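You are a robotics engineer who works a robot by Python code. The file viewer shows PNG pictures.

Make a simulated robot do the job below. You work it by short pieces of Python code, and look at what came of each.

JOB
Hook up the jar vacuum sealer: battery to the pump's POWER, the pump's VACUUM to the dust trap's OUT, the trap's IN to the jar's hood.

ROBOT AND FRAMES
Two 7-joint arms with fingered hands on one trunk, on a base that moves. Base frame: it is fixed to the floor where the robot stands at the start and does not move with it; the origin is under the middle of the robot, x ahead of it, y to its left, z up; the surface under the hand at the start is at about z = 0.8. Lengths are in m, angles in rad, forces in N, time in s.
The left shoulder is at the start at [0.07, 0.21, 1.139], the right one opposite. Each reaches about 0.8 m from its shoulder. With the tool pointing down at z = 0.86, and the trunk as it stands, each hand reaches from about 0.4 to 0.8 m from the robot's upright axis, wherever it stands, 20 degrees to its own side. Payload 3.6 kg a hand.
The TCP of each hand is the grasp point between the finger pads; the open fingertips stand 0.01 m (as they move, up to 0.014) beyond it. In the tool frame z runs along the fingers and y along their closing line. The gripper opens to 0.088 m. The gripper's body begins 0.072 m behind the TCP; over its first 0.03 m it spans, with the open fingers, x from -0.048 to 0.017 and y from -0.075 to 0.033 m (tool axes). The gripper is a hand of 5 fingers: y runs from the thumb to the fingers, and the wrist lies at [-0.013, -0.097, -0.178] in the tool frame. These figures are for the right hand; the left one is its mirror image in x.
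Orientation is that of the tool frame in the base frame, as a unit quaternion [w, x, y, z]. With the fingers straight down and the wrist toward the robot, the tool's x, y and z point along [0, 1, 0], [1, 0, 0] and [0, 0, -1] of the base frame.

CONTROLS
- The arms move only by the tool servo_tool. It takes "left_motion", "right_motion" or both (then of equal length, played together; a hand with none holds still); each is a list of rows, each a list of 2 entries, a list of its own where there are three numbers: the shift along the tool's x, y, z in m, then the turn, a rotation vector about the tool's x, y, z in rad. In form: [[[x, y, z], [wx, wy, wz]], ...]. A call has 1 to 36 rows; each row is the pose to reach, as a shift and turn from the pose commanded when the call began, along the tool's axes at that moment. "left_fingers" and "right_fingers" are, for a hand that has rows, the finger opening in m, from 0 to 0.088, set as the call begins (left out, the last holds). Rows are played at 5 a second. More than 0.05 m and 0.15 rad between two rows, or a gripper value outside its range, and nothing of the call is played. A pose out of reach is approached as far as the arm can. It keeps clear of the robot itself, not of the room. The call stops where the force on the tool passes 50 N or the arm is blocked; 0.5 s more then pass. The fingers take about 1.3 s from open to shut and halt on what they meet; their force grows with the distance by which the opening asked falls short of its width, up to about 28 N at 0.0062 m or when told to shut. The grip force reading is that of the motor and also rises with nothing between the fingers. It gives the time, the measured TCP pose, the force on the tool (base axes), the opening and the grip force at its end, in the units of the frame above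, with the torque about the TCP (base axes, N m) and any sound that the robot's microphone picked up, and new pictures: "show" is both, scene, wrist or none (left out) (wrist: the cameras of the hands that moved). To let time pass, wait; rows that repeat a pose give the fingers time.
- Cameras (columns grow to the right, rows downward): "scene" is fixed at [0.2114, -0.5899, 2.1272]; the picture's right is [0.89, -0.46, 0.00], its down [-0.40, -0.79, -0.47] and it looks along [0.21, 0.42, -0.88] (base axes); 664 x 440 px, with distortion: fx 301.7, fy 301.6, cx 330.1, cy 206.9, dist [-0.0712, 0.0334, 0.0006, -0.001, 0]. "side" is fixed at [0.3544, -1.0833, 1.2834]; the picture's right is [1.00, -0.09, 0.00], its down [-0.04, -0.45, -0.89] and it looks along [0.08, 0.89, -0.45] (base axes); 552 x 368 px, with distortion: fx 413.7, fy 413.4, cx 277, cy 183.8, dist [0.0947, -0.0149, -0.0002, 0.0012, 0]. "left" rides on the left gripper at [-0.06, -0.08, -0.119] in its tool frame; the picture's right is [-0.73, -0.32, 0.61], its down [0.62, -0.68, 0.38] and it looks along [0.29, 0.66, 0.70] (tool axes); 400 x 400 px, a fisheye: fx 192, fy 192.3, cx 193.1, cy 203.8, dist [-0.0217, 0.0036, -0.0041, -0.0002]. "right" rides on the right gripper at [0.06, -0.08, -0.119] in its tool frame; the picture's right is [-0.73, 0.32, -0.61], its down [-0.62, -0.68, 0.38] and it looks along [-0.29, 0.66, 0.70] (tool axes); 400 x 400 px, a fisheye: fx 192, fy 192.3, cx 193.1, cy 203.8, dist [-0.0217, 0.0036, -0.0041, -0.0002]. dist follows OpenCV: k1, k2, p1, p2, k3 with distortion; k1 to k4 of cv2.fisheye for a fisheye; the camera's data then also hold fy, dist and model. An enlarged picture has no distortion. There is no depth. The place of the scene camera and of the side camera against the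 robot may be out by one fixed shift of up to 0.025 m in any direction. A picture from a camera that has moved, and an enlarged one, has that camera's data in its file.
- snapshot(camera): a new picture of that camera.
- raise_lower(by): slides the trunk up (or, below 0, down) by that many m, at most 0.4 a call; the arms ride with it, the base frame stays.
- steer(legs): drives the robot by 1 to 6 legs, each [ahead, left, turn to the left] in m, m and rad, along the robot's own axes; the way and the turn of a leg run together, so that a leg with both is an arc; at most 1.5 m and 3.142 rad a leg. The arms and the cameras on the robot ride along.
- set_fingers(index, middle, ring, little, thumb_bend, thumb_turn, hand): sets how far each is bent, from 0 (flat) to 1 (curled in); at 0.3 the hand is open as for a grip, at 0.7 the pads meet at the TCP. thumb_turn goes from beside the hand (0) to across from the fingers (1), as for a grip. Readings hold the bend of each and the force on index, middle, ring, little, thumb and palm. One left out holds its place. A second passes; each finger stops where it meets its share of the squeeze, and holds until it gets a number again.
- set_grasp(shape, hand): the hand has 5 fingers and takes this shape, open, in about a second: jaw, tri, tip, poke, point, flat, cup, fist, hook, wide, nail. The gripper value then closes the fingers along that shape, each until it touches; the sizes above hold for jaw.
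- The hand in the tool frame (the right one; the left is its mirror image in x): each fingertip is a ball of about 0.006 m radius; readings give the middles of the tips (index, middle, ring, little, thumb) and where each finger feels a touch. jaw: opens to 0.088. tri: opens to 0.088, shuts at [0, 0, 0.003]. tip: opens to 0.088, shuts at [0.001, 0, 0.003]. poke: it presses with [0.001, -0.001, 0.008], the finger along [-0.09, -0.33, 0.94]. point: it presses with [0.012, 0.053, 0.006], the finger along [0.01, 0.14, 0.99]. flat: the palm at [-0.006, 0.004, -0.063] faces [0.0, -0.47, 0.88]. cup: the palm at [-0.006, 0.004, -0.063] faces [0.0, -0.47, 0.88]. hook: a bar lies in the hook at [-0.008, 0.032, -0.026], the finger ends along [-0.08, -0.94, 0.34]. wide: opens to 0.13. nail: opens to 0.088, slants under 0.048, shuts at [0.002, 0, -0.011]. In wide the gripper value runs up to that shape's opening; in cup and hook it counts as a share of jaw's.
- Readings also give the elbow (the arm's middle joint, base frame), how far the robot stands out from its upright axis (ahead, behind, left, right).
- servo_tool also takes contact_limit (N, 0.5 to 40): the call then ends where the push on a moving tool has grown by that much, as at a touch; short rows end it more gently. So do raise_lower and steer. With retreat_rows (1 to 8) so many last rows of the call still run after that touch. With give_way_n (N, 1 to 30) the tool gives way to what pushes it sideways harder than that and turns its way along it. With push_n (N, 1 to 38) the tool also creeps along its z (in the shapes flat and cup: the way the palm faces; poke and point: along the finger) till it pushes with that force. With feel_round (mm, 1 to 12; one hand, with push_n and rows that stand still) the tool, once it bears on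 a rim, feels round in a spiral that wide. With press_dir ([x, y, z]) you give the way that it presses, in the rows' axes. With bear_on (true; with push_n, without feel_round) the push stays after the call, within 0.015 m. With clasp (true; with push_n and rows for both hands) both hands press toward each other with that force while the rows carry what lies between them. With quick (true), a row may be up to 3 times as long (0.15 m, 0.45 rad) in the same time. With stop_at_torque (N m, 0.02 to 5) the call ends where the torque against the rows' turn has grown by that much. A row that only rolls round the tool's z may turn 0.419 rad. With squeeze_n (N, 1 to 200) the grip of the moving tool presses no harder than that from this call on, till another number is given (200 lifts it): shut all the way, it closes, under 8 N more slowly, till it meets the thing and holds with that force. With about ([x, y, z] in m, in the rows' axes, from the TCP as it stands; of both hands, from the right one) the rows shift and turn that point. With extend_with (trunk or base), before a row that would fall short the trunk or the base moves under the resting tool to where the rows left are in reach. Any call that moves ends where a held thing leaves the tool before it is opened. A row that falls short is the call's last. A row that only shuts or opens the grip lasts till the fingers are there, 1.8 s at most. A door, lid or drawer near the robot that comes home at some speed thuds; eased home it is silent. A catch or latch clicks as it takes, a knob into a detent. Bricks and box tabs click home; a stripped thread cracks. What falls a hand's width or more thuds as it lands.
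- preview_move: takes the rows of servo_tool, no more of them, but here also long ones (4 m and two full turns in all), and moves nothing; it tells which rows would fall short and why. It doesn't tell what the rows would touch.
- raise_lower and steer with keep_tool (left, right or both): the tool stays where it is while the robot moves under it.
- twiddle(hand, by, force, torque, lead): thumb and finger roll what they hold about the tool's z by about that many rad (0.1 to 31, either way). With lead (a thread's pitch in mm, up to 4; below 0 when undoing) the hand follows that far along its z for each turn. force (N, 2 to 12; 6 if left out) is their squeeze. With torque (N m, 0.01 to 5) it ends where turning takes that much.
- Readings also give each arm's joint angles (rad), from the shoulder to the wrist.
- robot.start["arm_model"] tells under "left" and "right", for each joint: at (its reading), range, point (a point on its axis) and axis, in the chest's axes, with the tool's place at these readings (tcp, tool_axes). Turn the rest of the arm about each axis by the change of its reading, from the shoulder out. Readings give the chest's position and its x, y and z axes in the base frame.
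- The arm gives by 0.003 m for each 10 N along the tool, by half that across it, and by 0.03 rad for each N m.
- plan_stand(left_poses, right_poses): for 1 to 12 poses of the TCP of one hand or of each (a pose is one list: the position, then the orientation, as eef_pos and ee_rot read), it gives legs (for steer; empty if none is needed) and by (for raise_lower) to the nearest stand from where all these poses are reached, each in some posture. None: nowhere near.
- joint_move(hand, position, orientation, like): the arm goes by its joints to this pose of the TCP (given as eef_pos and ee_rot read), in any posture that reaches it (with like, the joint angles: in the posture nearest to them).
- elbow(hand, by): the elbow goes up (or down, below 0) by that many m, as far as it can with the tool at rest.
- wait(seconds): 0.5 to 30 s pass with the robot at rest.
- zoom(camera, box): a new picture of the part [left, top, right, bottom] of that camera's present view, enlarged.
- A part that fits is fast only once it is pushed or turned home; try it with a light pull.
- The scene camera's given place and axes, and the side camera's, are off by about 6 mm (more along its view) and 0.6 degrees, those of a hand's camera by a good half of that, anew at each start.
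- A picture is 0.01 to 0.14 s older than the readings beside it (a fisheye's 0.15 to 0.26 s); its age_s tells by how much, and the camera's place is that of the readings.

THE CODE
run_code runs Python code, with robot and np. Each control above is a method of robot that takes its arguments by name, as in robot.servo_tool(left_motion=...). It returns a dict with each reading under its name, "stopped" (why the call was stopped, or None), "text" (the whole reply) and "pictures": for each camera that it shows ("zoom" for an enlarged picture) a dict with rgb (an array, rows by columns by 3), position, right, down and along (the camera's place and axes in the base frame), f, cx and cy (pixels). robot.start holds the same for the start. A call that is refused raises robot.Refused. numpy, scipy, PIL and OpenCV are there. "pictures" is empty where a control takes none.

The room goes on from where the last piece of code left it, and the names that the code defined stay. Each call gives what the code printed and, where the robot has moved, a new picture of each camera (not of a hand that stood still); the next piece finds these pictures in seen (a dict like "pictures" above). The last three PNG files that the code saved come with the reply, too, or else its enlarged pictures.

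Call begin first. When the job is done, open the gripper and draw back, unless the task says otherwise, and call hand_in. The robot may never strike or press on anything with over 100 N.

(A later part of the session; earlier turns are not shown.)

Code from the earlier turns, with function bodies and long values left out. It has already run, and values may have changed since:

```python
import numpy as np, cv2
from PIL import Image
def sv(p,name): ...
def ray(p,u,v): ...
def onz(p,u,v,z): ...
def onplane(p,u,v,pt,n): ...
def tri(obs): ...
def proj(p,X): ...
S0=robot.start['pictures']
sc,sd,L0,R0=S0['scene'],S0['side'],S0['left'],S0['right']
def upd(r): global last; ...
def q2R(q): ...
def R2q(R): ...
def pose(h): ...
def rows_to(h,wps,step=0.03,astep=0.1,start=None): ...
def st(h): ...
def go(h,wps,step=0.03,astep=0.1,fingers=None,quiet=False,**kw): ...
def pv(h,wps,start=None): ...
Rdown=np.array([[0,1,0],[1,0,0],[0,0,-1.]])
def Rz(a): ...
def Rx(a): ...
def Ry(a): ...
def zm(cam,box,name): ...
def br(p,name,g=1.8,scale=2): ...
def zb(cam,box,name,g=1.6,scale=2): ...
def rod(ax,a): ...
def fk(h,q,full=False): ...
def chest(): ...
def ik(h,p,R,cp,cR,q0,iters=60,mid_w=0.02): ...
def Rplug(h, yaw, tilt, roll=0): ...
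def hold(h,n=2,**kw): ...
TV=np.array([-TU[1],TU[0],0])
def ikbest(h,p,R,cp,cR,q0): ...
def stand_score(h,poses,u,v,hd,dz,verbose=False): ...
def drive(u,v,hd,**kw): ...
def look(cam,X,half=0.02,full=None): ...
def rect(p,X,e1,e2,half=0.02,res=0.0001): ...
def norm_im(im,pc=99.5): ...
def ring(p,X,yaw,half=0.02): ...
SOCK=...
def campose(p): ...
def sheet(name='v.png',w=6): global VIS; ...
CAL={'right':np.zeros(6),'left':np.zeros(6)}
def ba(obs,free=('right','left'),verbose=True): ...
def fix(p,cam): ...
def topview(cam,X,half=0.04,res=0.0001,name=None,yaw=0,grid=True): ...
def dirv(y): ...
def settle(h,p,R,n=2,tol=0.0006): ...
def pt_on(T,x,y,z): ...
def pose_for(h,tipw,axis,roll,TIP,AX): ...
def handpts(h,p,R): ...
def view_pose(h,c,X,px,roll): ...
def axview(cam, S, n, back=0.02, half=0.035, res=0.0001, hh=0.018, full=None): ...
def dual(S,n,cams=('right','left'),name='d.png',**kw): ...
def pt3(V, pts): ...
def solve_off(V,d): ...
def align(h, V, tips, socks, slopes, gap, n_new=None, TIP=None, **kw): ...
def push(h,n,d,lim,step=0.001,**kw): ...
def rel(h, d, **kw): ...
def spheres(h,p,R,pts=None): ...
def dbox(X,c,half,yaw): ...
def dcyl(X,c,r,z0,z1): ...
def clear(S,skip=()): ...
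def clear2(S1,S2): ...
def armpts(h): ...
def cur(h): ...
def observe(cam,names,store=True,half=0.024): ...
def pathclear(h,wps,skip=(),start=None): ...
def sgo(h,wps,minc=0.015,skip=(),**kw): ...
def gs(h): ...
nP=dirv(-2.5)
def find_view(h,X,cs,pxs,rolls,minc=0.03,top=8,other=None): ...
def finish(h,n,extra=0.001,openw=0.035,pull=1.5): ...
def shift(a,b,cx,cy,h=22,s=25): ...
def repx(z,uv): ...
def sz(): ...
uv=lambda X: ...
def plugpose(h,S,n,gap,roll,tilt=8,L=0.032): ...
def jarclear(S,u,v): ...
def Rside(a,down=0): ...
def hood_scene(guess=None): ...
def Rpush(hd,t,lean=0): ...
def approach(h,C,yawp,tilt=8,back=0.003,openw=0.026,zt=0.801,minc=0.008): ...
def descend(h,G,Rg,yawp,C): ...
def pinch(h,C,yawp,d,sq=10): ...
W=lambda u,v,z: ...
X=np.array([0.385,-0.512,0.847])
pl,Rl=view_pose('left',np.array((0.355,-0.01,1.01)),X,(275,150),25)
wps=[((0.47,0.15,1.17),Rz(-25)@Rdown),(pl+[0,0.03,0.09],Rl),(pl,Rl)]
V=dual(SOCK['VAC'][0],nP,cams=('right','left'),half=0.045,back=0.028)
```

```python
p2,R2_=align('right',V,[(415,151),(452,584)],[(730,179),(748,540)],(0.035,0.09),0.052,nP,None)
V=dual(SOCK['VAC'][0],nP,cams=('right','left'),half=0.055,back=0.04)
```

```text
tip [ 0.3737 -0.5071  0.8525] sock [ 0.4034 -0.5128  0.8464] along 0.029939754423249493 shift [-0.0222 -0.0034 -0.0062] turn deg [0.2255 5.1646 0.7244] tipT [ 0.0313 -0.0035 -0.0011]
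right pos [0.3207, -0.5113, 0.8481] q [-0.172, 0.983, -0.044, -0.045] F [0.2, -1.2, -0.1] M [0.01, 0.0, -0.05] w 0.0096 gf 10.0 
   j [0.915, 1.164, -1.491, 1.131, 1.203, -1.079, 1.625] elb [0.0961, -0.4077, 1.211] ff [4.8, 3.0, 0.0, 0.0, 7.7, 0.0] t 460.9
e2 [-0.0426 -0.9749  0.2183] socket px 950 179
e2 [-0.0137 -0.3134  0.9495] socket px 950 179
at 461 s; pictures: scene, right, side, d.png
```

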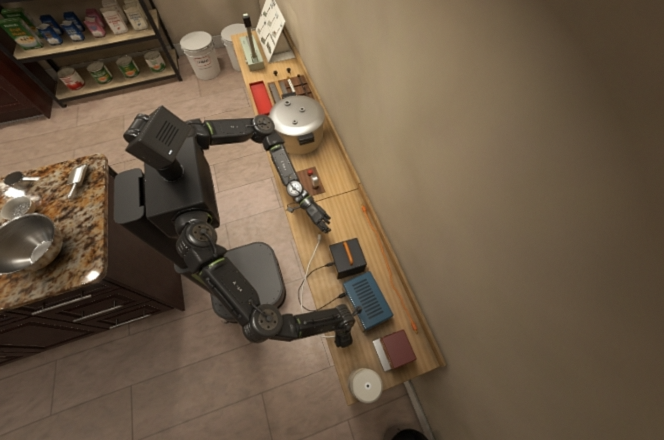

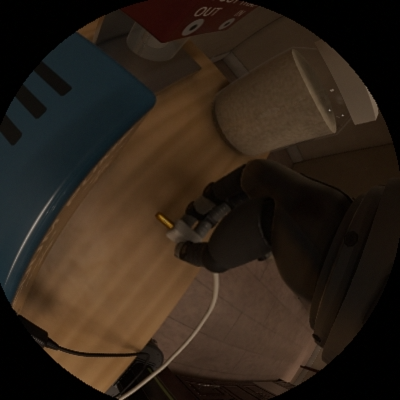

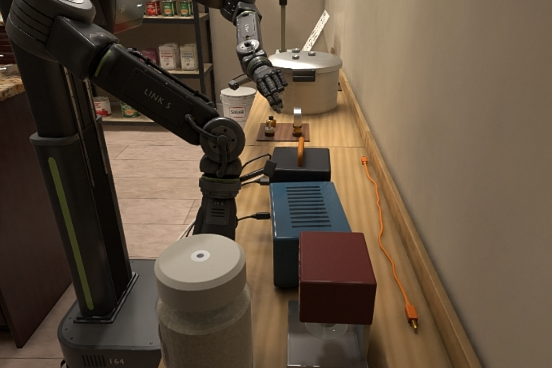

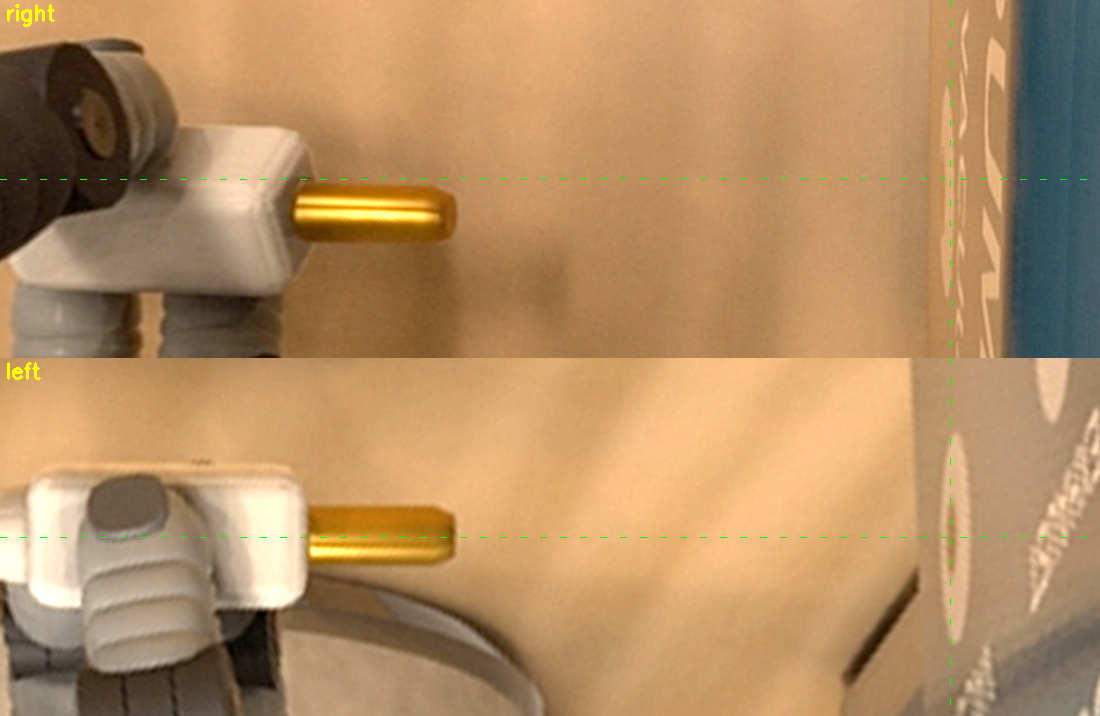

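```python
p2,R2_=align('right',V,[(456,214),(456,536)],[(947,191),(955,538)],(0.012,0.005),0.004,nP,None)
print(clear(cur('right'),('table',)))
V=dual(SOCK['VAC'][0],nP,cams=('right','left'))
```

```text
tip [ 0.3528 -0.5147  0.8447] sock [ 0.4027 -0.5143  0.8456] along 0.04980893489416107 shift [0.0459 0.0006 0.0009] turn deg [0.0032 0.0744 0.6878] tipT [ 0.0323  0.0011 -0.0003]
right pos [0.367, -0.5115, 0.8489] q [-0.169, 0.984, -0.04, -0.049] F [0.2, -0.3, -0.2] M [0.01, 0.0, 0.01] w 0.0101 gf 9.6 
   j [0.965, 1.005, -1.461, 0.908, 1.208, -1.124, 1.527] elb [0.1403, -0.3812, 1.1932] ff [5.4, 3.6, 0.0, 0.1, 8.9, 0.0] t 463.6
(0.012, 'pump')
e2 [-0.0421 -0.9646  0.2605] socket px 550 179
e2 [-0.0137 -0.3134  0.9495] socket px 550 179
at 464 s; pictures: scene, right, side, d.png
```

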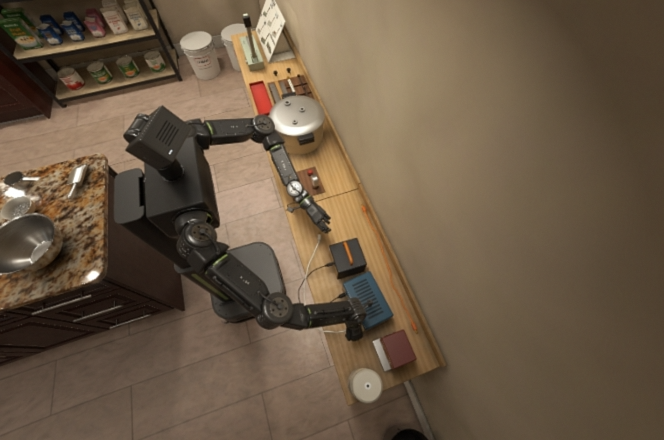

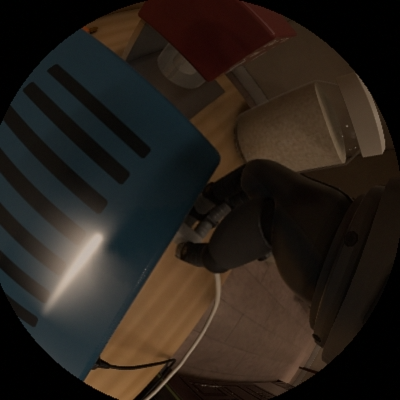

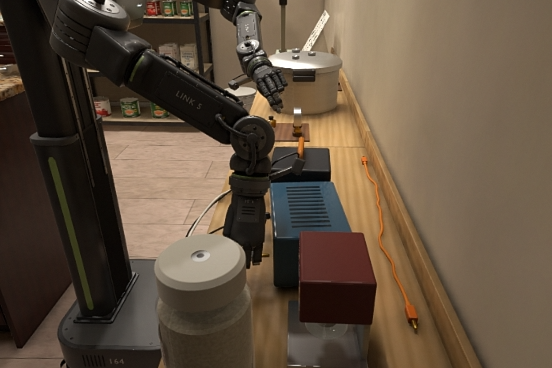

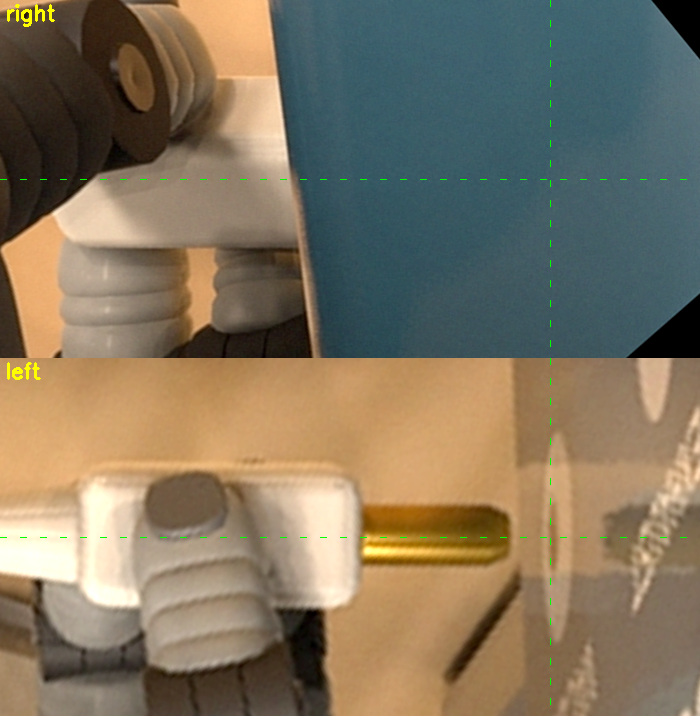

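```python
r=push('right',nP,0.012,3.5); gs('right')
V=dual(SOCK['VAC'][0],nP,cams=('left',))
```

```text
moved 0.011 F [-4.1, 0.0, -0.8] Fn -4.1 M [-0.03, -0.03, 0.01] gf 9.7 []
  w 0.0101 gf 9.7 ff [5.7, 3.8, 0.1, 0.1, 8.5, 0.0] 
  tips [[0.0077, 0.01, 0.0025], [-0.0081, 0.0114, 0.0026], [-0.0009, -0.0112, 0.0012]] 
  touch [[0.0068, 0.0063, 0.0033], [-0.0083, 0.007, 0.0022], None, None, [-0.0014, -0.0061, 0.0011]]
e2 [-0.0137 -0.3137  0.9494] socket px 550 179
at 467 s; pictures: scene, right, side, d.png
```

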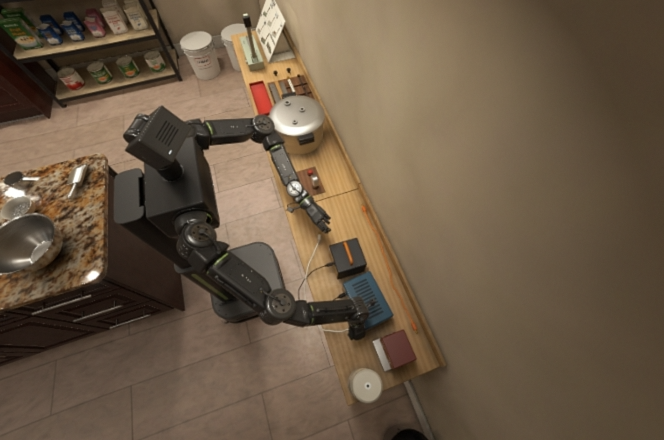

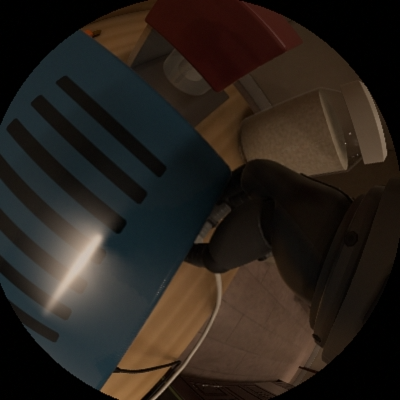

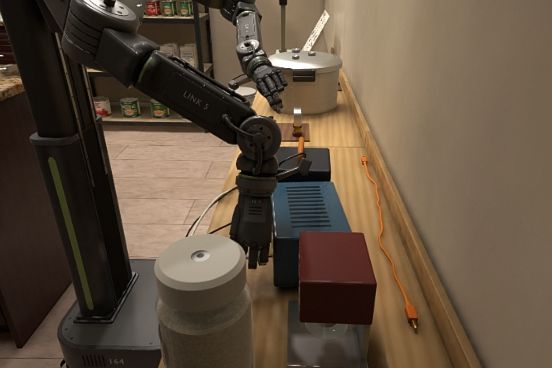

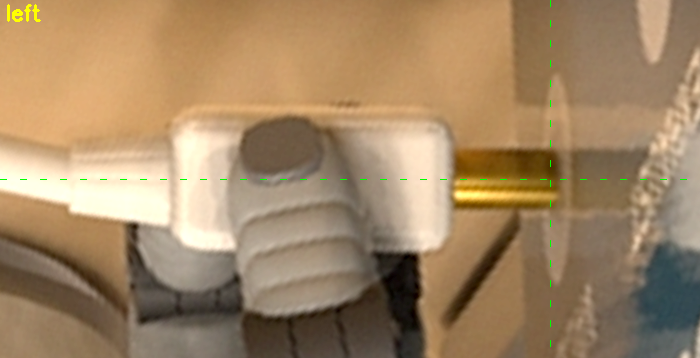

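```python
rel('right',0.0025*nP,rest=0); gs('right')
def retilt(h,deg,n=8):
    s=1 if h=='right' else -1
    rows=[[[0,0,0],[0,s*np.radians(deg)*i/n,0]] for i in range(1,n+1)]
    r=upd(robot.servo_tool(**{h+'_motion':rows},about=[0,0,0.0025])); print(r['stopped']); st(h); gs(h)
retilt('right',14)
V=dual(SOCK['VAC'][0],nP,cams=('left',))
```

```text
rel moved [ 0.0019 -0.0004 -0.0006] F [-3.5, -0.1, -0.5] None []
  w 0.01 gf 10.0 ff [5.1, 3.4, 0.0, 0.0, 8.3, 0.1] 
  tips [[0.0077, 0.01, 0.0025], [-0.0081, 0.0114, 0.0026], [-0.0009, -0.0112, 0.0012]] 
  touch [[0.0074, 0.0064, 0.0028], [-0.0075, 0.0074, 0.0033], None, None, [-0.0011, -0.0074, 0.0033]]
None
right pos [0.3793, -0.5128, 0.8473] q [-0.166, 0.982, -0.061, 0.071] F [-1.6, 0.7, -1.4] M [-0.04, 0.06, 0.01] w 0.0099 gf 9.2 
   j [0.887, 1.107, -1.415, 1.073, 1.147, -0.923, 1.758] elb [0.1074, -0.3967, 1.1989] ff [4.9, 3.5, 0.0, 0.0, 8.0, 0.1] t 470.3
  w 0.0099 gf 9.2 ff [4.9, 3.5, 0.0, 0.0, 8.0, 0.1] 
  tips [[0.0077, 0.01, 0.0025], [-0.0074, 0.0116, 0.0014], [-0.0008, -0.0119, 0.0035]] 
  touch [[0.0056, 0.005, 0.0035], [-0.0082, 0.0076, 0.0014], None, None, [-0.0001, -0.0075, 0.0031]]
e2 [-0.0137 -0.3134  0.9495] socket px 550 179
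at 470 s; pictures: scene, right, side, d.png
```

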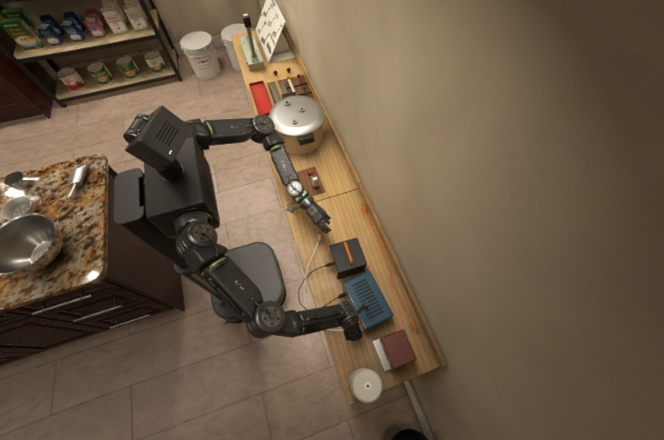

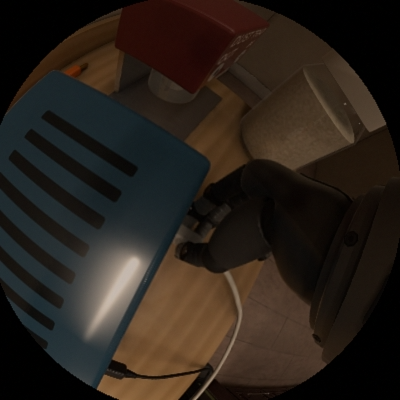

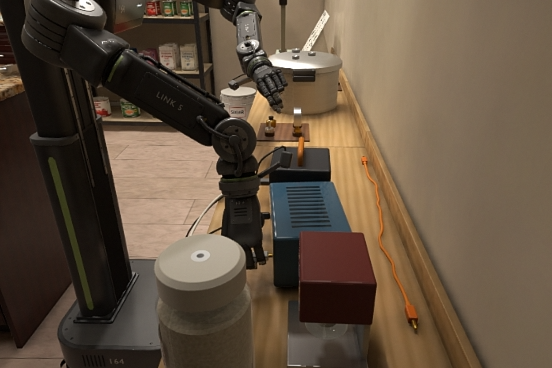

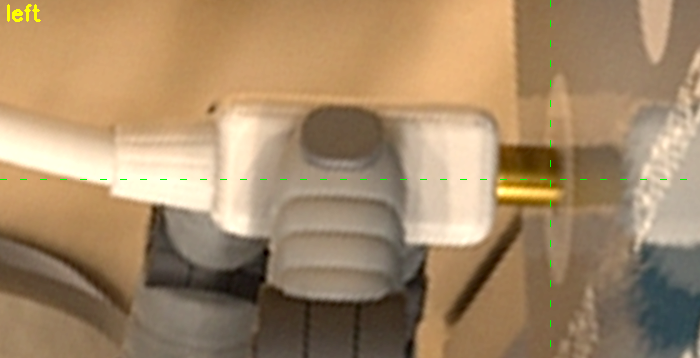

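```python
r=push('right',nP+np.array([0,0,0.04]),0.015,15,squeeze_n=22,fingers=0.0); gs('right')
V=dual(SOCK['VAC'][0],nP,cams=('left',))
```

```text
moved 0.0133 F [-11.4, 1.1, 2.4] Fn -11.3 M [0.0, 0.02, 0.03] gf 22.2 ['heard: snap']
  w 0.0081 gf 22.2 ff [11.7, 8.7, 0.1, 0.0, 21.3, 0.0] 
  tips [[0.003, 0.0095, 0.003], [-0.0073, 0.0101, 0.002], [-0.0048, -0.0106, 0.0015]] 
  touch [[0.0018, 0.0064, 0.0024], [-0.0082, 0.0073, 0.0016], None, None, [-0.0043, -0.0072, 0.0025]]
e2 [-0.0137 -0.3142  0.9493] socket px 550 179
at 474 s; pictures: scene, right, side, d.png
```

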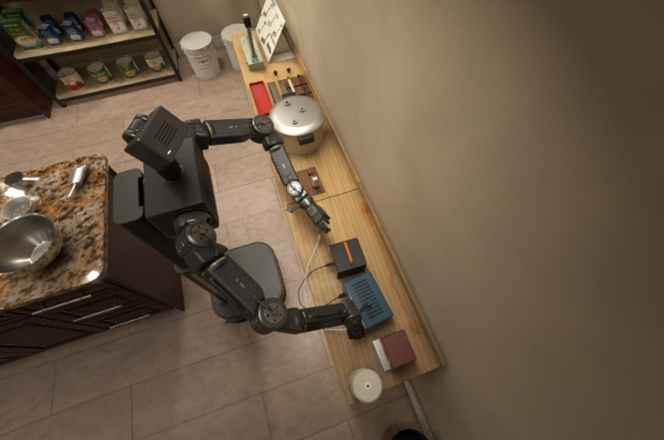

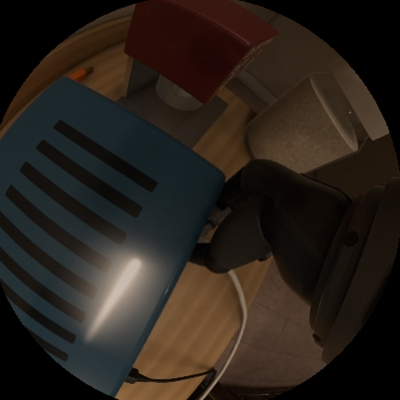

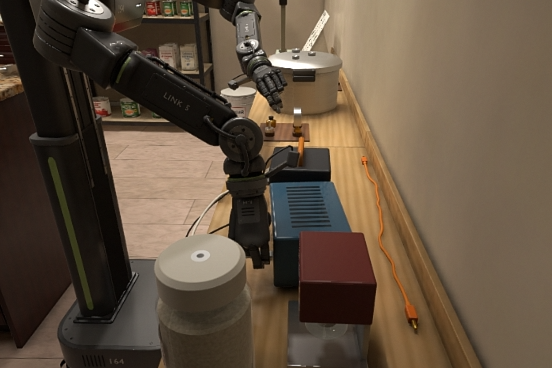

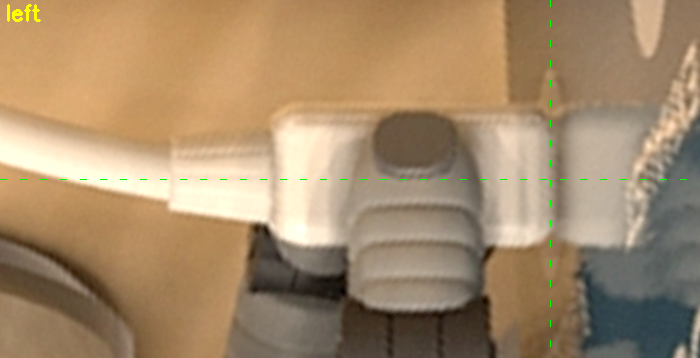

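```python
finish('right',nP,extra=0)
p,R=pose('right')
go('right',[(p-0.015*R[:,2]-0.003*nP,R),(p-0.03*R[:,2]-0.012*nP,R),(p-0.035*R[:,2]-0.033*nP,R)],step=0.008); upd(robot.wait(seconds=0.5))
V=dual(SOCK['VAC'][0],nP,cams=('right','left'),back=0.012,half=0.03,res=0.00007)
print((V[0]['o']-SOCK['VAC'][0])@nP)
pl_=fix(robot.snapshot(camera='left')['pictures']['left'],'left')
ps=look('scene',(0.40,-0.2,0.9),0.35); br(ps,'z2.png',1.1,1.5)
```

```text
rel moved [-0.0029  0.0005 -0.0005] F [-8.2, 0.3, 0.3] None []
rel moved [-0.0014 -0.0015 -0.0003] F [-5.3, -2.1, -1.3] None []
rel moved [-0.0003  0.0001 -0.0005] F [-2.5, 0.4, 0.4] None []
rel moved [0.0001 0.0002 0.    ] F [-0.5, -1.4, 0.8] None []
rel moved [-0.0002 -0.0001  0.    ] F [2.0, -0.5, 1.5] None []
pull 2.0199061368463838
rel moved [ 0.     -0.0002 -0.0001] F [-0.1, 0.3, -0.8] None []
right pos [0.3504, -0.5222, 0.8819] q [-0.164, 0.982, -0.06, 0.073] F [0.4, 0.9, 0.3] M [0.0, 0.0, -0.01] w 0.0356 gf 0.1 
   j [0.911, 1.265, -1.442, 1.26, 1.155, -0.939, 1.791] elb [0.0733, -0.4166, 1.2283] ff [0.0, 0.1, 0.0, 0.0, 0.0, 0.1] t 485.3
e2 [-0.0433 -0.9928  0.1118] socket px 599 257
e2 [-0.0137 -0.3143  0.9492] socket px 599 257
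-0.008796756228858846
at 486 s; pictures: scene, right, side, d.png, z2.png
```

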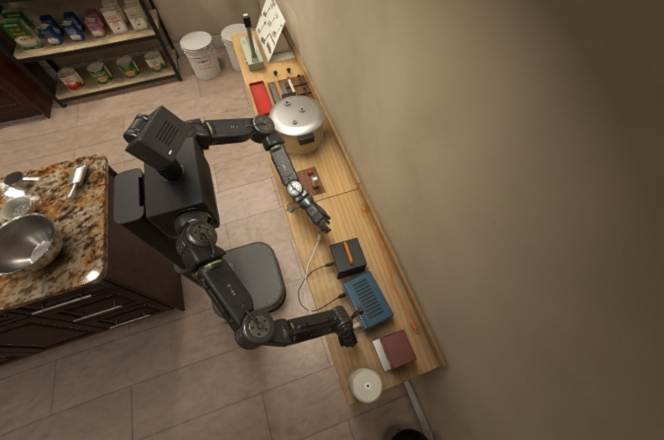

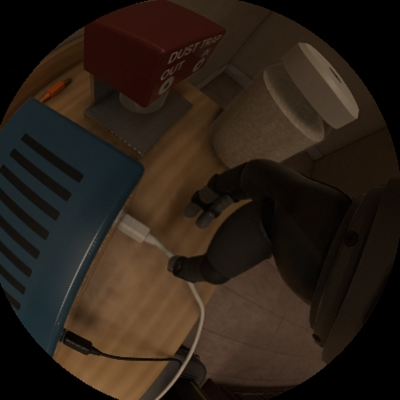

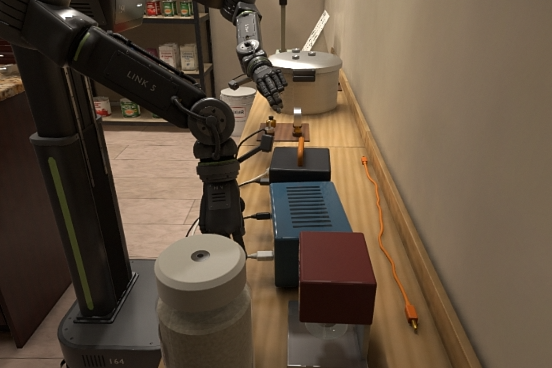

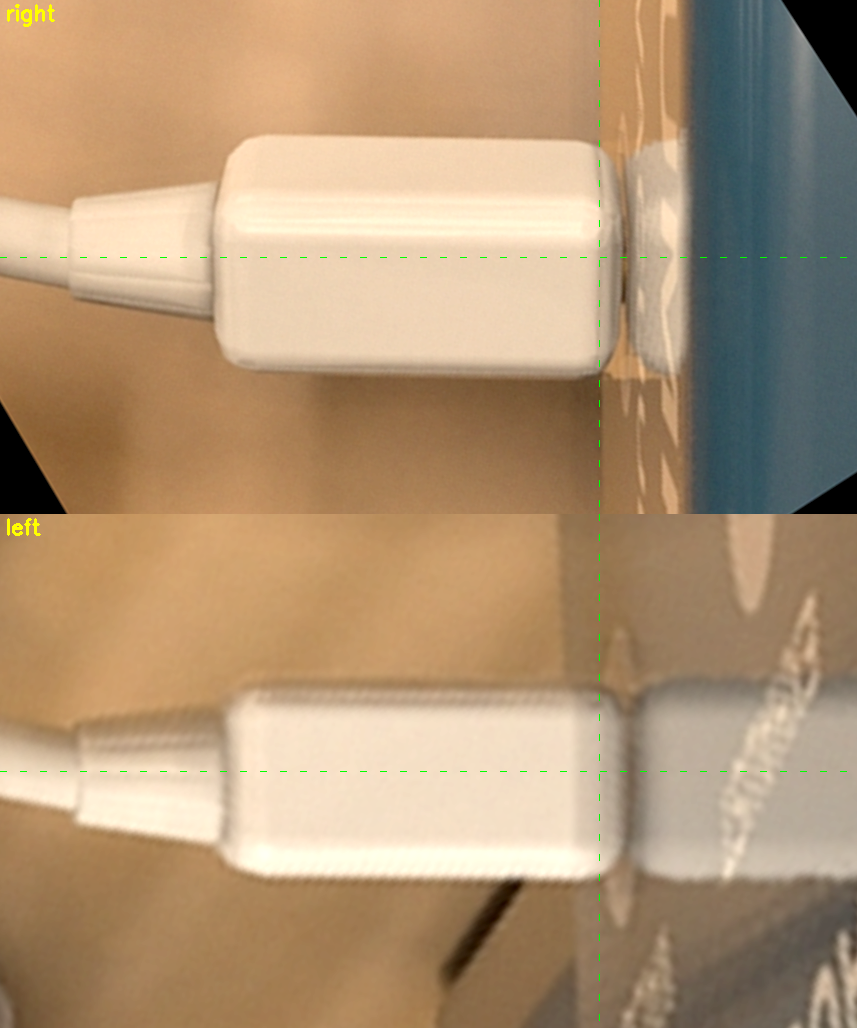

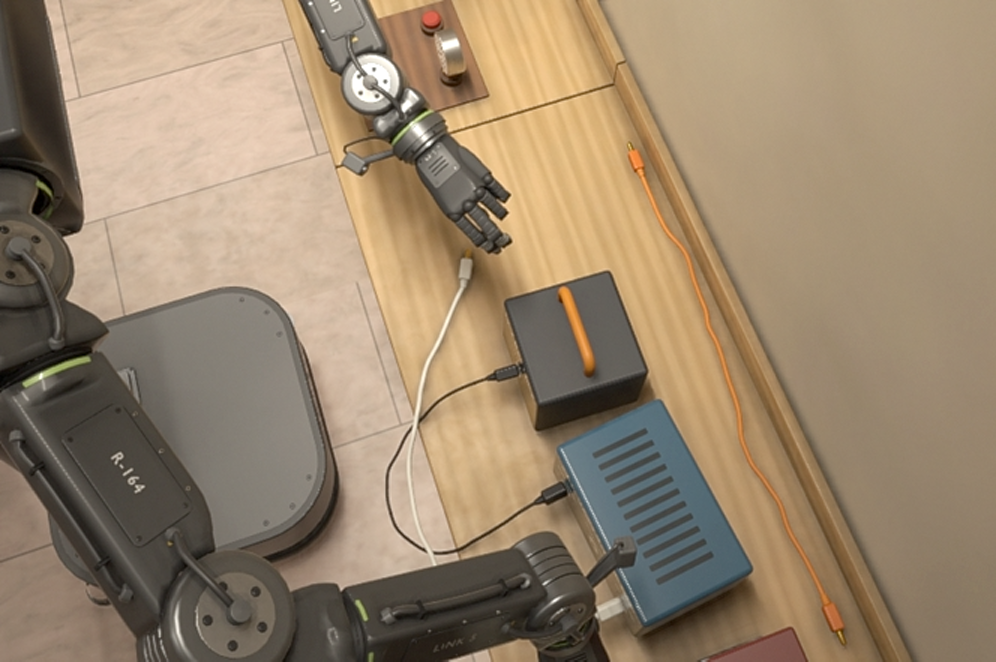

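```python
p,R=pose('right')
sgo('right',[(p+[-0.02,0,0.05],R),(W(0.36,-0.33,1.05),Rplug('right',25,8,10))],step=0.03,minc=0.008)
p,R=pose('left')
sgo('left',[(p+[0,0.04,0.08],R),(W(0.42,0.30,1.16),Rz(-25)@Rdown)],step=0.035)
nT=dirv(-7.5)
pz=robot.zoom(camera='side',box=[280,225,330,330])['pictures']['zoom']; br(pz,'z1.png',1.5,2.2); print(pz['rgb'].shape,pz['f'])
print(proj(sd,SOCK['OUT'][0]),proj(sd,SOCK['IN'][0]))
V=dual(SOCK['OUT'][0],nT,cams=('side','scene'),back=0.005,half=0.06,hh=0.055,res=0.0002)
```

```text
right pos [0.3098, -0.3772, 1.0473] q [-0.099, 0.971, 0.21, 0.049] F [-0.7, -0.4, -0.6] M [0.01, 0.01, 0.01] w 0.0356 gf 0.1 
   j [1.016, 1.658, -1.269, 2.222, 0.951, -1.258, 1.765] elb [-0.0204, -0.4263, 1.3057] ff [0.0, 0.0, 0.0, 0.0, 0.0, 0.1] t 488.2
  clr (0.041, 'pump') 0.218 now (0.158, 'pump') []
left pos [0.4558, 0.2412, 1.1607] q [0.001, 0.843, 0.539, 0.0] F [-0.5, 0.0, -0.4] M [0.0, 0.0, 0.02] w 0.0193 gf 0.1 
   j [2.203, 1.197, -2.126, 2.313, 1.25, -1.011, 0.93] elb [0.2358, 0.5499, 1.3659] ff [0.0, 0.1, 0.0, 0.0, 0.0, 0.0] t 493.2
  clr (0.08, 'handle') 0.205 now (0.176, 'cooker') []
(372, 552, 3) 1486.8
[302.5599 277.0648] [303.5847 308.6337]
e2 [-0.0828 -0.6289 -0.773 ] socket px 324 275
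e2 [-0.1305 -0.9914  0.005 ] socket px 324 275
at 493 s; pictures: scene, right, left, side, z1.png, d.png
```

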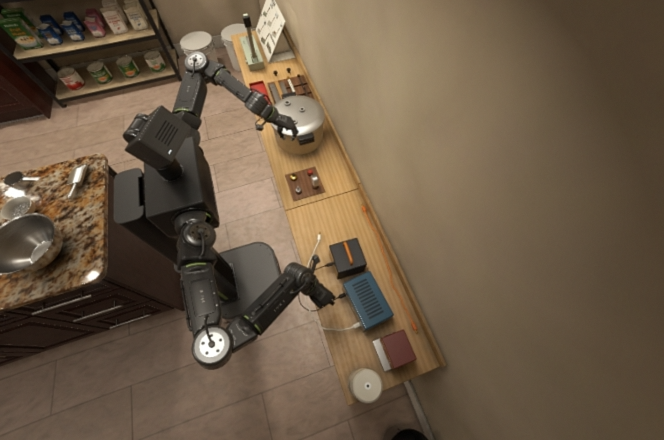

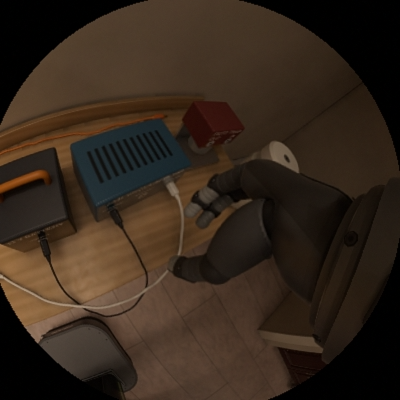

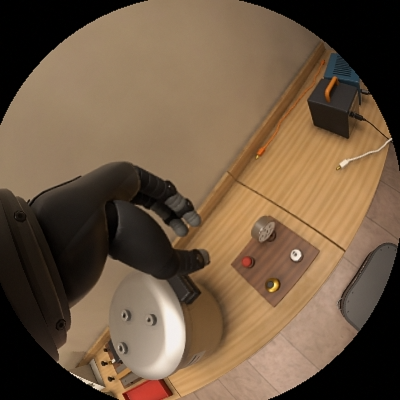

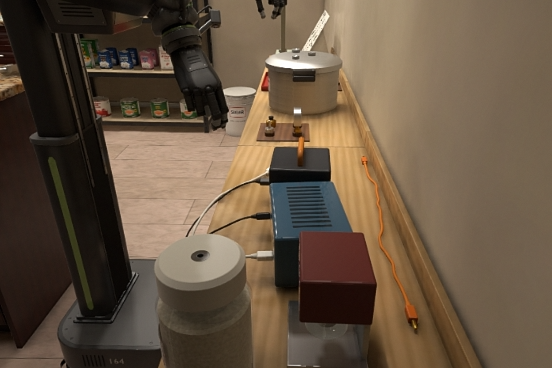

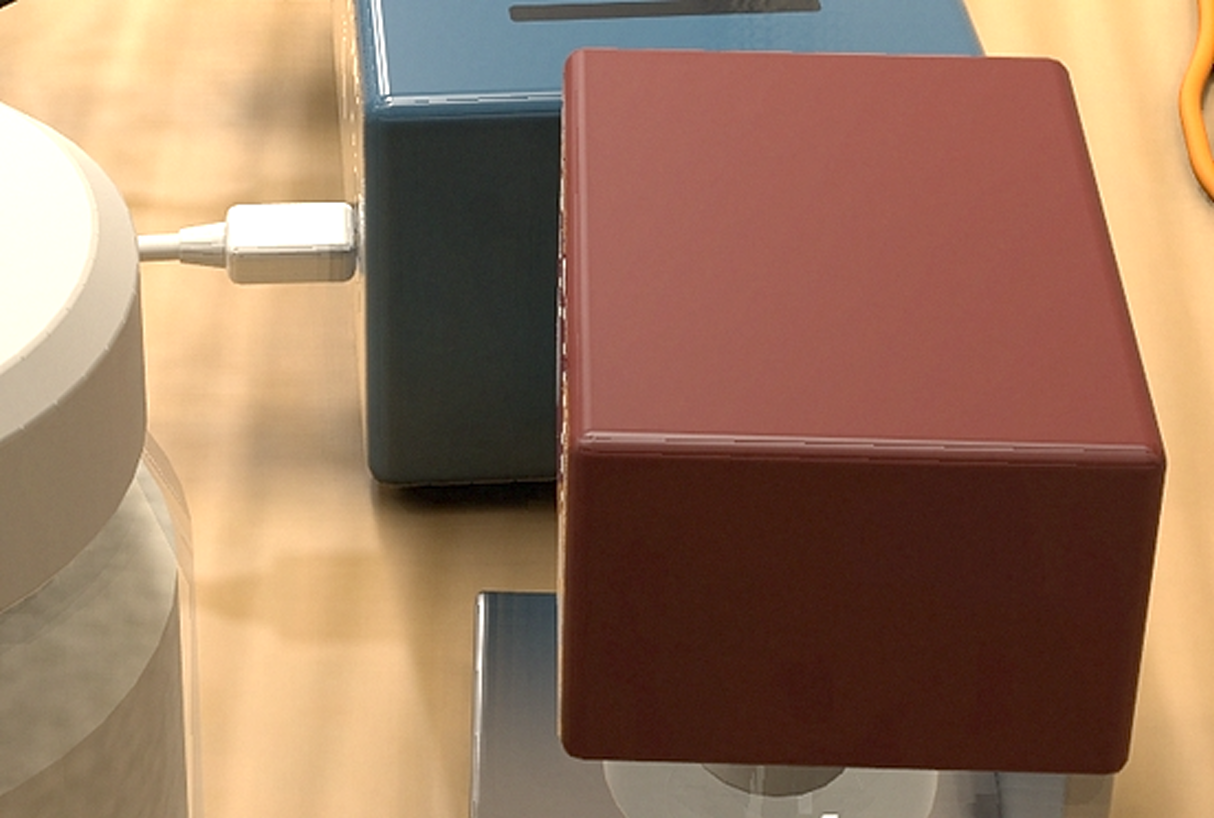

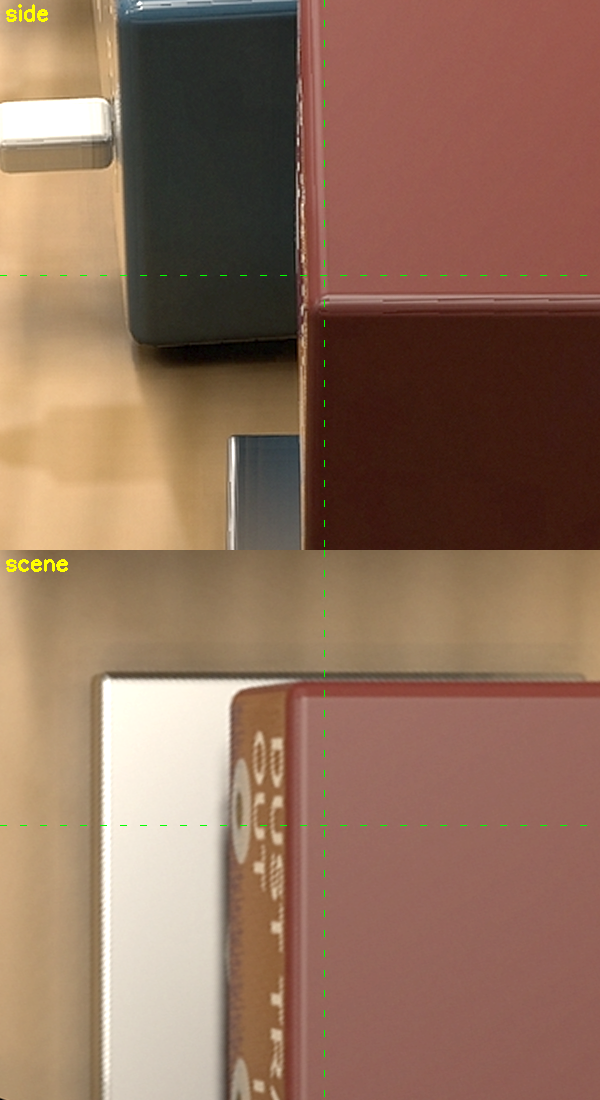

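```python
def shiftcam(cam,Xseen,Xtrue):
    p=S0[cam]; o,R=campose(p); c=CAL.get(cam,np.zeros(6)).copy(); c[:3]+=R.T@(np.array(Xtrue)-Xseen); CAL[cam]=c
v=V[1]; Xs=v['S']+(241-v['xs'])*v['res']*v['n']+(811-550-v['k'])*v['res']*v['e2']
shiftcam('scene',Xs,SOCK['OUT'][0]); print(CAL['scene'])
# trap face geometry from the right camera
pf=fix(look('right',(SOCK['OUT'][0]+SOCK['IN'][0])/2+[0,0,0.015],0.08),'right')
im,ff=rect(pf,(SOCK['OUT'][0]+SOCK['IN'][0])/2+[0,0,0.015],-dirv(82.5),[0,0,-1.],0.07,0.000175); Image.fromarray(norm_im(im)).save('t2.png'); print(pf['position'])
drive(-0.03,0.21,-8)
C=W(0.435,-0.04,0.808)
sgo('right',(W(0.41,-0.06,0.92),Rplug('right',55,10,0)),step=0.03); upd(robot.wait(seconds=0.5))
T1=topview('right',C,half=0.06,res=0.00015,name='t1.png',yaw=0)
```

```text
[ 0.0166 -0.0026  0.0014  0.      0.      0.    ]
[ 0.3229 -0.3102  1.1826]
drive None [-0.0037, 0.2103, -0.145] want [-0.0005  0.2121] -0.13962634015954636 [0.502, 0.267, 0.559, 0.582]
right pos [0.4001, -0.1199, 0.9181] q [-0.04, 0.885, 0.457, 0.08] F [-0.1, 0.5, -0.8] M [0.02, -0.02, 0.01] w 0.0356 gf 0.1 
   j [0.787, 1.176, -1.422, 2.121, 0.284, -1.124, 1.827] elb [0.099, -0.2905, 1.1994] ff [0.0, 0.0, 0.0, 0.0, 0.0, 0.0] t 497.8
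  clr (0.031, 'bat') 0.382 now (0.027, 'bat') []
at 498 s; pictures: scene, right, left, side, t2.png, t1.png
```

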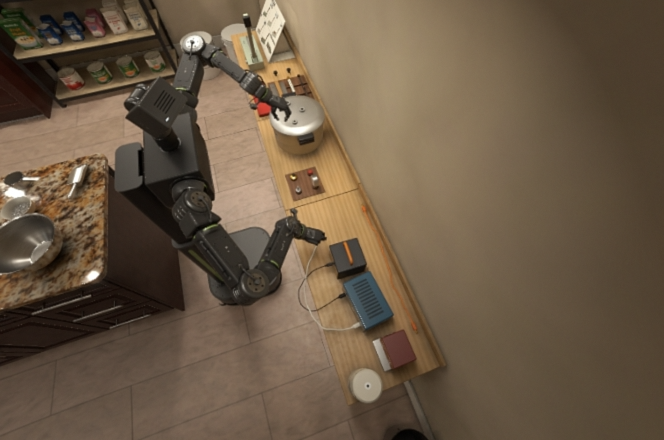

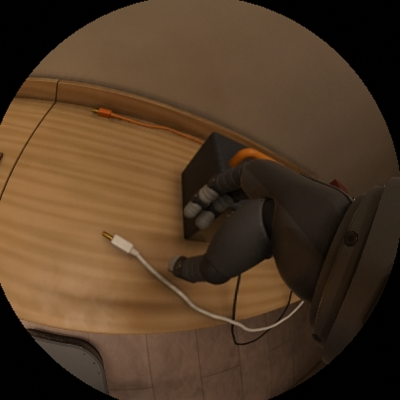

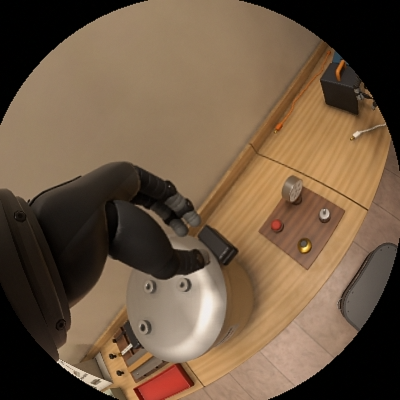

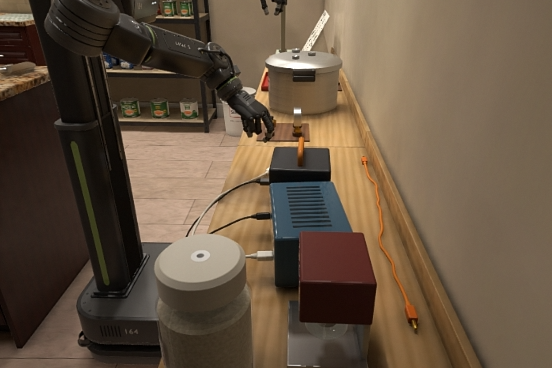

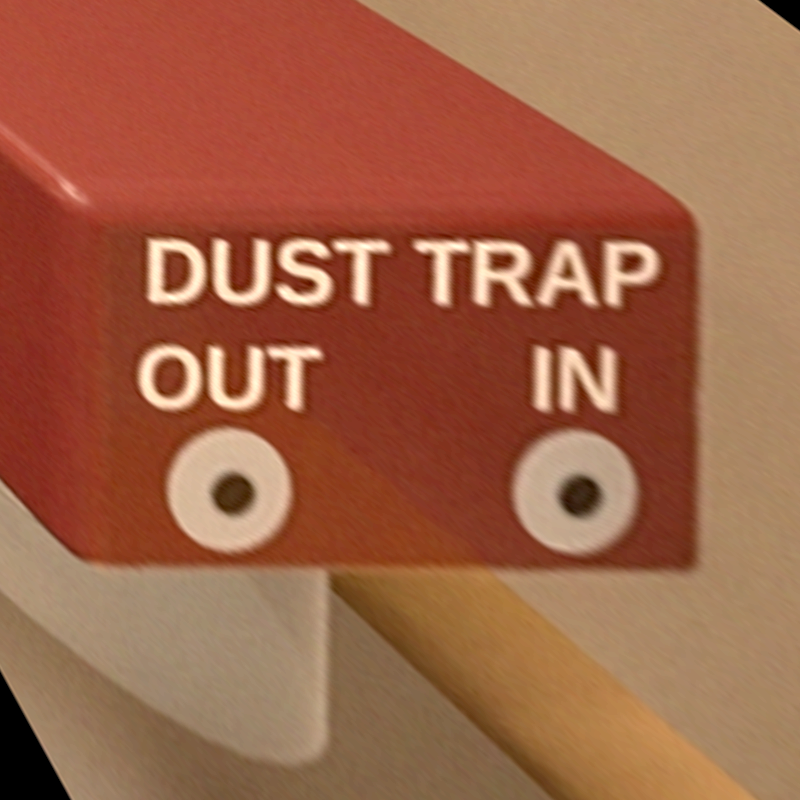

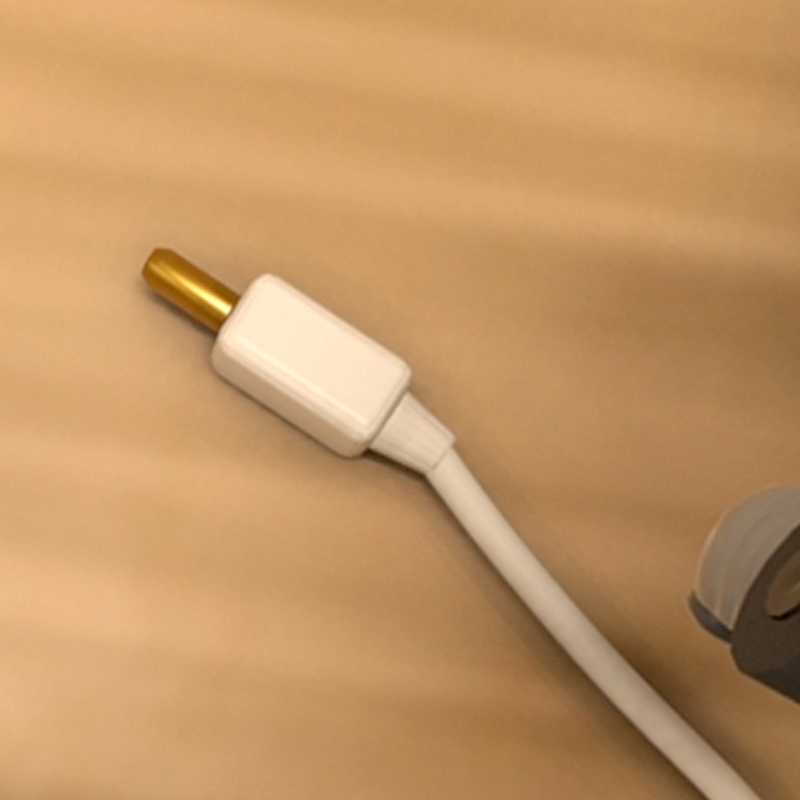

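```python
C=T1[1](311,366); yawp=56.6; print(C,uv(C))
G,Rg,T2=approach('right',C,yawp,tilt=10)
```

```text
[ 0.4302 -0.0869  0.808 ] [ 0.4381 -0.0262]
right pos [0.4277, -0.0871, 0.8299] q [-0.045, 0.876, 0.475, 0.075] F [0.2, -0.4, 0.2] M [-0.02, -0.03, 0.0] w 0.023 gf 0.0 
   j [0.709, 0.929, -1.48, 1.81, 0.145, -1.016, 1.873] elb [0.1393, -0.2519, 1.1432] ff [0.0, 0.0, 0.1, 0.0, 0.1, 0.0] t 500.7
  clr (0.025, 'bat') 0.372 now (0.032, 'bat') []
at 502 s; pictures: scene, right, side, t1.png
```

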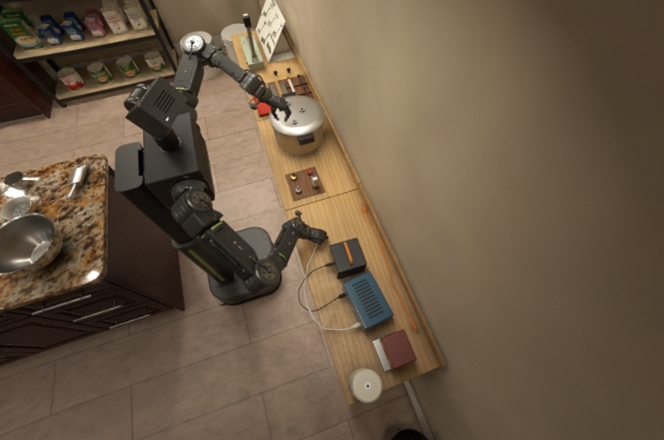

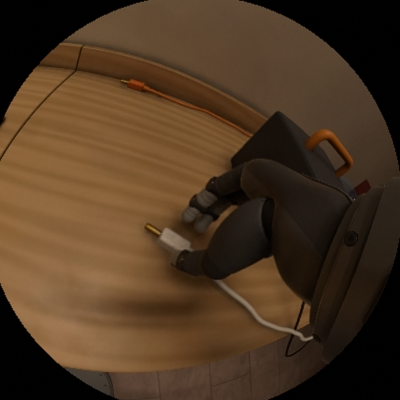

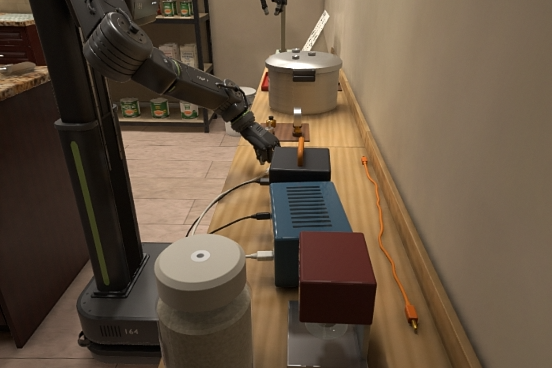

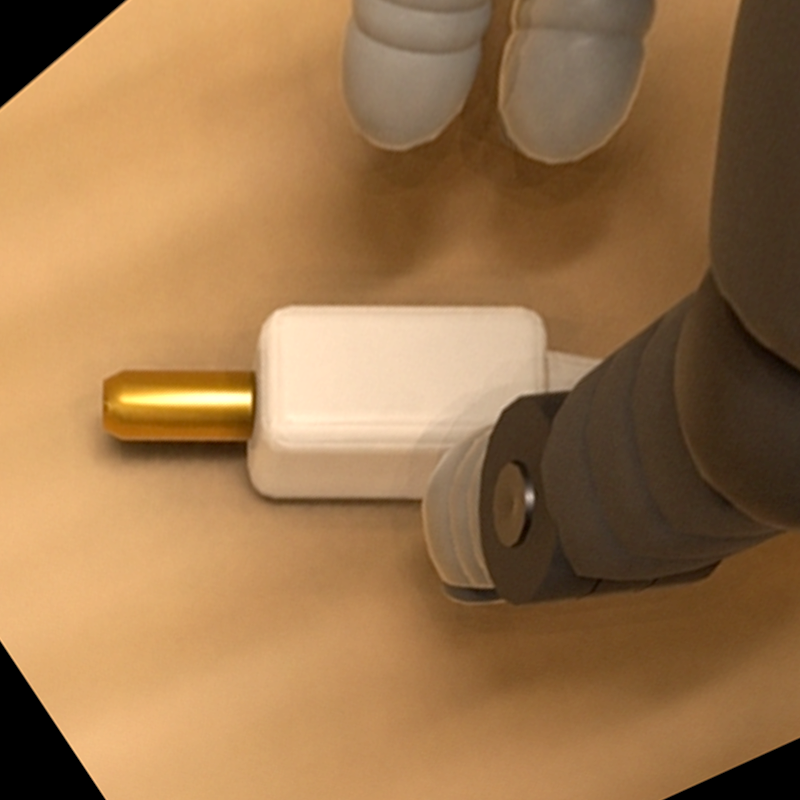

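```python
vT=dirv(82.5); Mh=(SOCK['OUT'][0]+SOCK['IN'][0])/2+[0,0,0.017]+0.005*nT
def sil_res(x):
    d=x[0]*np.array([0,-0.6289,-0.773]); out=[]
    for (u_,v_),cc in [((590,48),Mh+0.052*vT+[0,0,0.029]),((585,758),Mh-0.052*vT-[0,0,0.029])]:
        o,dd=ray(pz,(u_+0.5)/2.2-0.5,(v_+0.5)/2.2-0.5); o=o+d+np.array([0.017,0,0])*0
        m=np.cross(dd,nT); m/=np.linalg.norm(m); s=(cc-o)@m
        out.append(abs(s)-0.003 if False else s)
    return np.array(out)
print(sil_res([0]),sil_res([0.01]))
r0=sil_res([0]); k=(sil_res([0.01])-r0)/0.01; xs_=-(r0.sum())/k.sum(); print(xs_,sil_res([xs_]))
CAL['side']=np.zeros(6); shiftcam('side',np.zeros(3),xs_*np.array([-0.0828,-0.6289,-0.773])+0.0047*nT)
TIP0=np.array([0.0305,0,0.007]); AX0=np.array([0.985,0,0.174])
Pp=pose_for('right',SOCK['OUT'][0]-0.018*nT,nT,-18,TIP0,AX0); print(uv(Pp[0]),clear(spheres('right',*Pp)))
wpsO=[(W(0.42,-0.04,0.87),Rplug('right',55,10,0)),(W(0.385,-0.15,1.0),Rplug('right',45,12,0)),(W(0.38,-0.33,1.06),Rplug('right',25,12,0)),(W(0.42,-0.50,1.01),Rplug('right',0,10,-12)),(Pp[0]+0.012*TV+[0,0,0.04],Pp[1]),Pp]
pv('right',wpsO); print(pathclear('right',wpsO,('table',)))
T4=descend('right',G+0.0004*dirv(yawp),Rg,yawp,C)
```

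```text
[0.014  0.0076] [ 0.0042 -0.0023]
0.010956647304555008 [ 0.0032 -0.0032]
[ 0.4654 -0.5589] (0.023, 'jar')
right hand would fall short: row 6 (row 6: the arm is stretched; short by 0.027 m and 0.0 rad; the last pose is in reach with the trunk moved by -0.05 m; with extend_with the robot looks for a place from which the rows are in reach)
right fingertips at the last pose, as now bent (base frame): [[0.386, -0.637, 0.908], [0.372, -0.636, 0.906], [0.354, -0.596, 0.942], [0.345, -0.592, 0.945], [0.383, -0.601, 0.895]]
((0.017, 'bat'), 0.376)
STOPPED stopped in row 14 (right hand): the force on the tool changed by as much as was asked; the commanded pose now lies on the row's line, as far along as the tool got
right pos [0.4302, -0.089, 0.8112] q [-0.041, 0.878, 0.471, 0.077] F [-0.1, 0.0, 0.0] M [-0.03, 0.02, 0.0] w 0.0231 gf 0.0 
   j [0.696, 0.895, -1.497, 1.742, 0.108, -0.984, 1.906] elb [0.142, -0.2446, 1.1351] ff [0.1, 1.7, 0.0, 0.1, 0.1, 0.0] t 507.1
  w 0.0231 gf 0.0 ff [0.1, 1.7, 0.0, 0.1, 0.1, 0.0] 
  tips [[0.0086, 0.0187, 0.0024], [-0.007, 0.0187, 0.0033], [0.0012, -0.0198, 0.003]] 
  touch [None, [-0.0105, 0.0181, 0.0095], None, None, None]
at 507 s; pictures: scene, right, side, t2.png
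```

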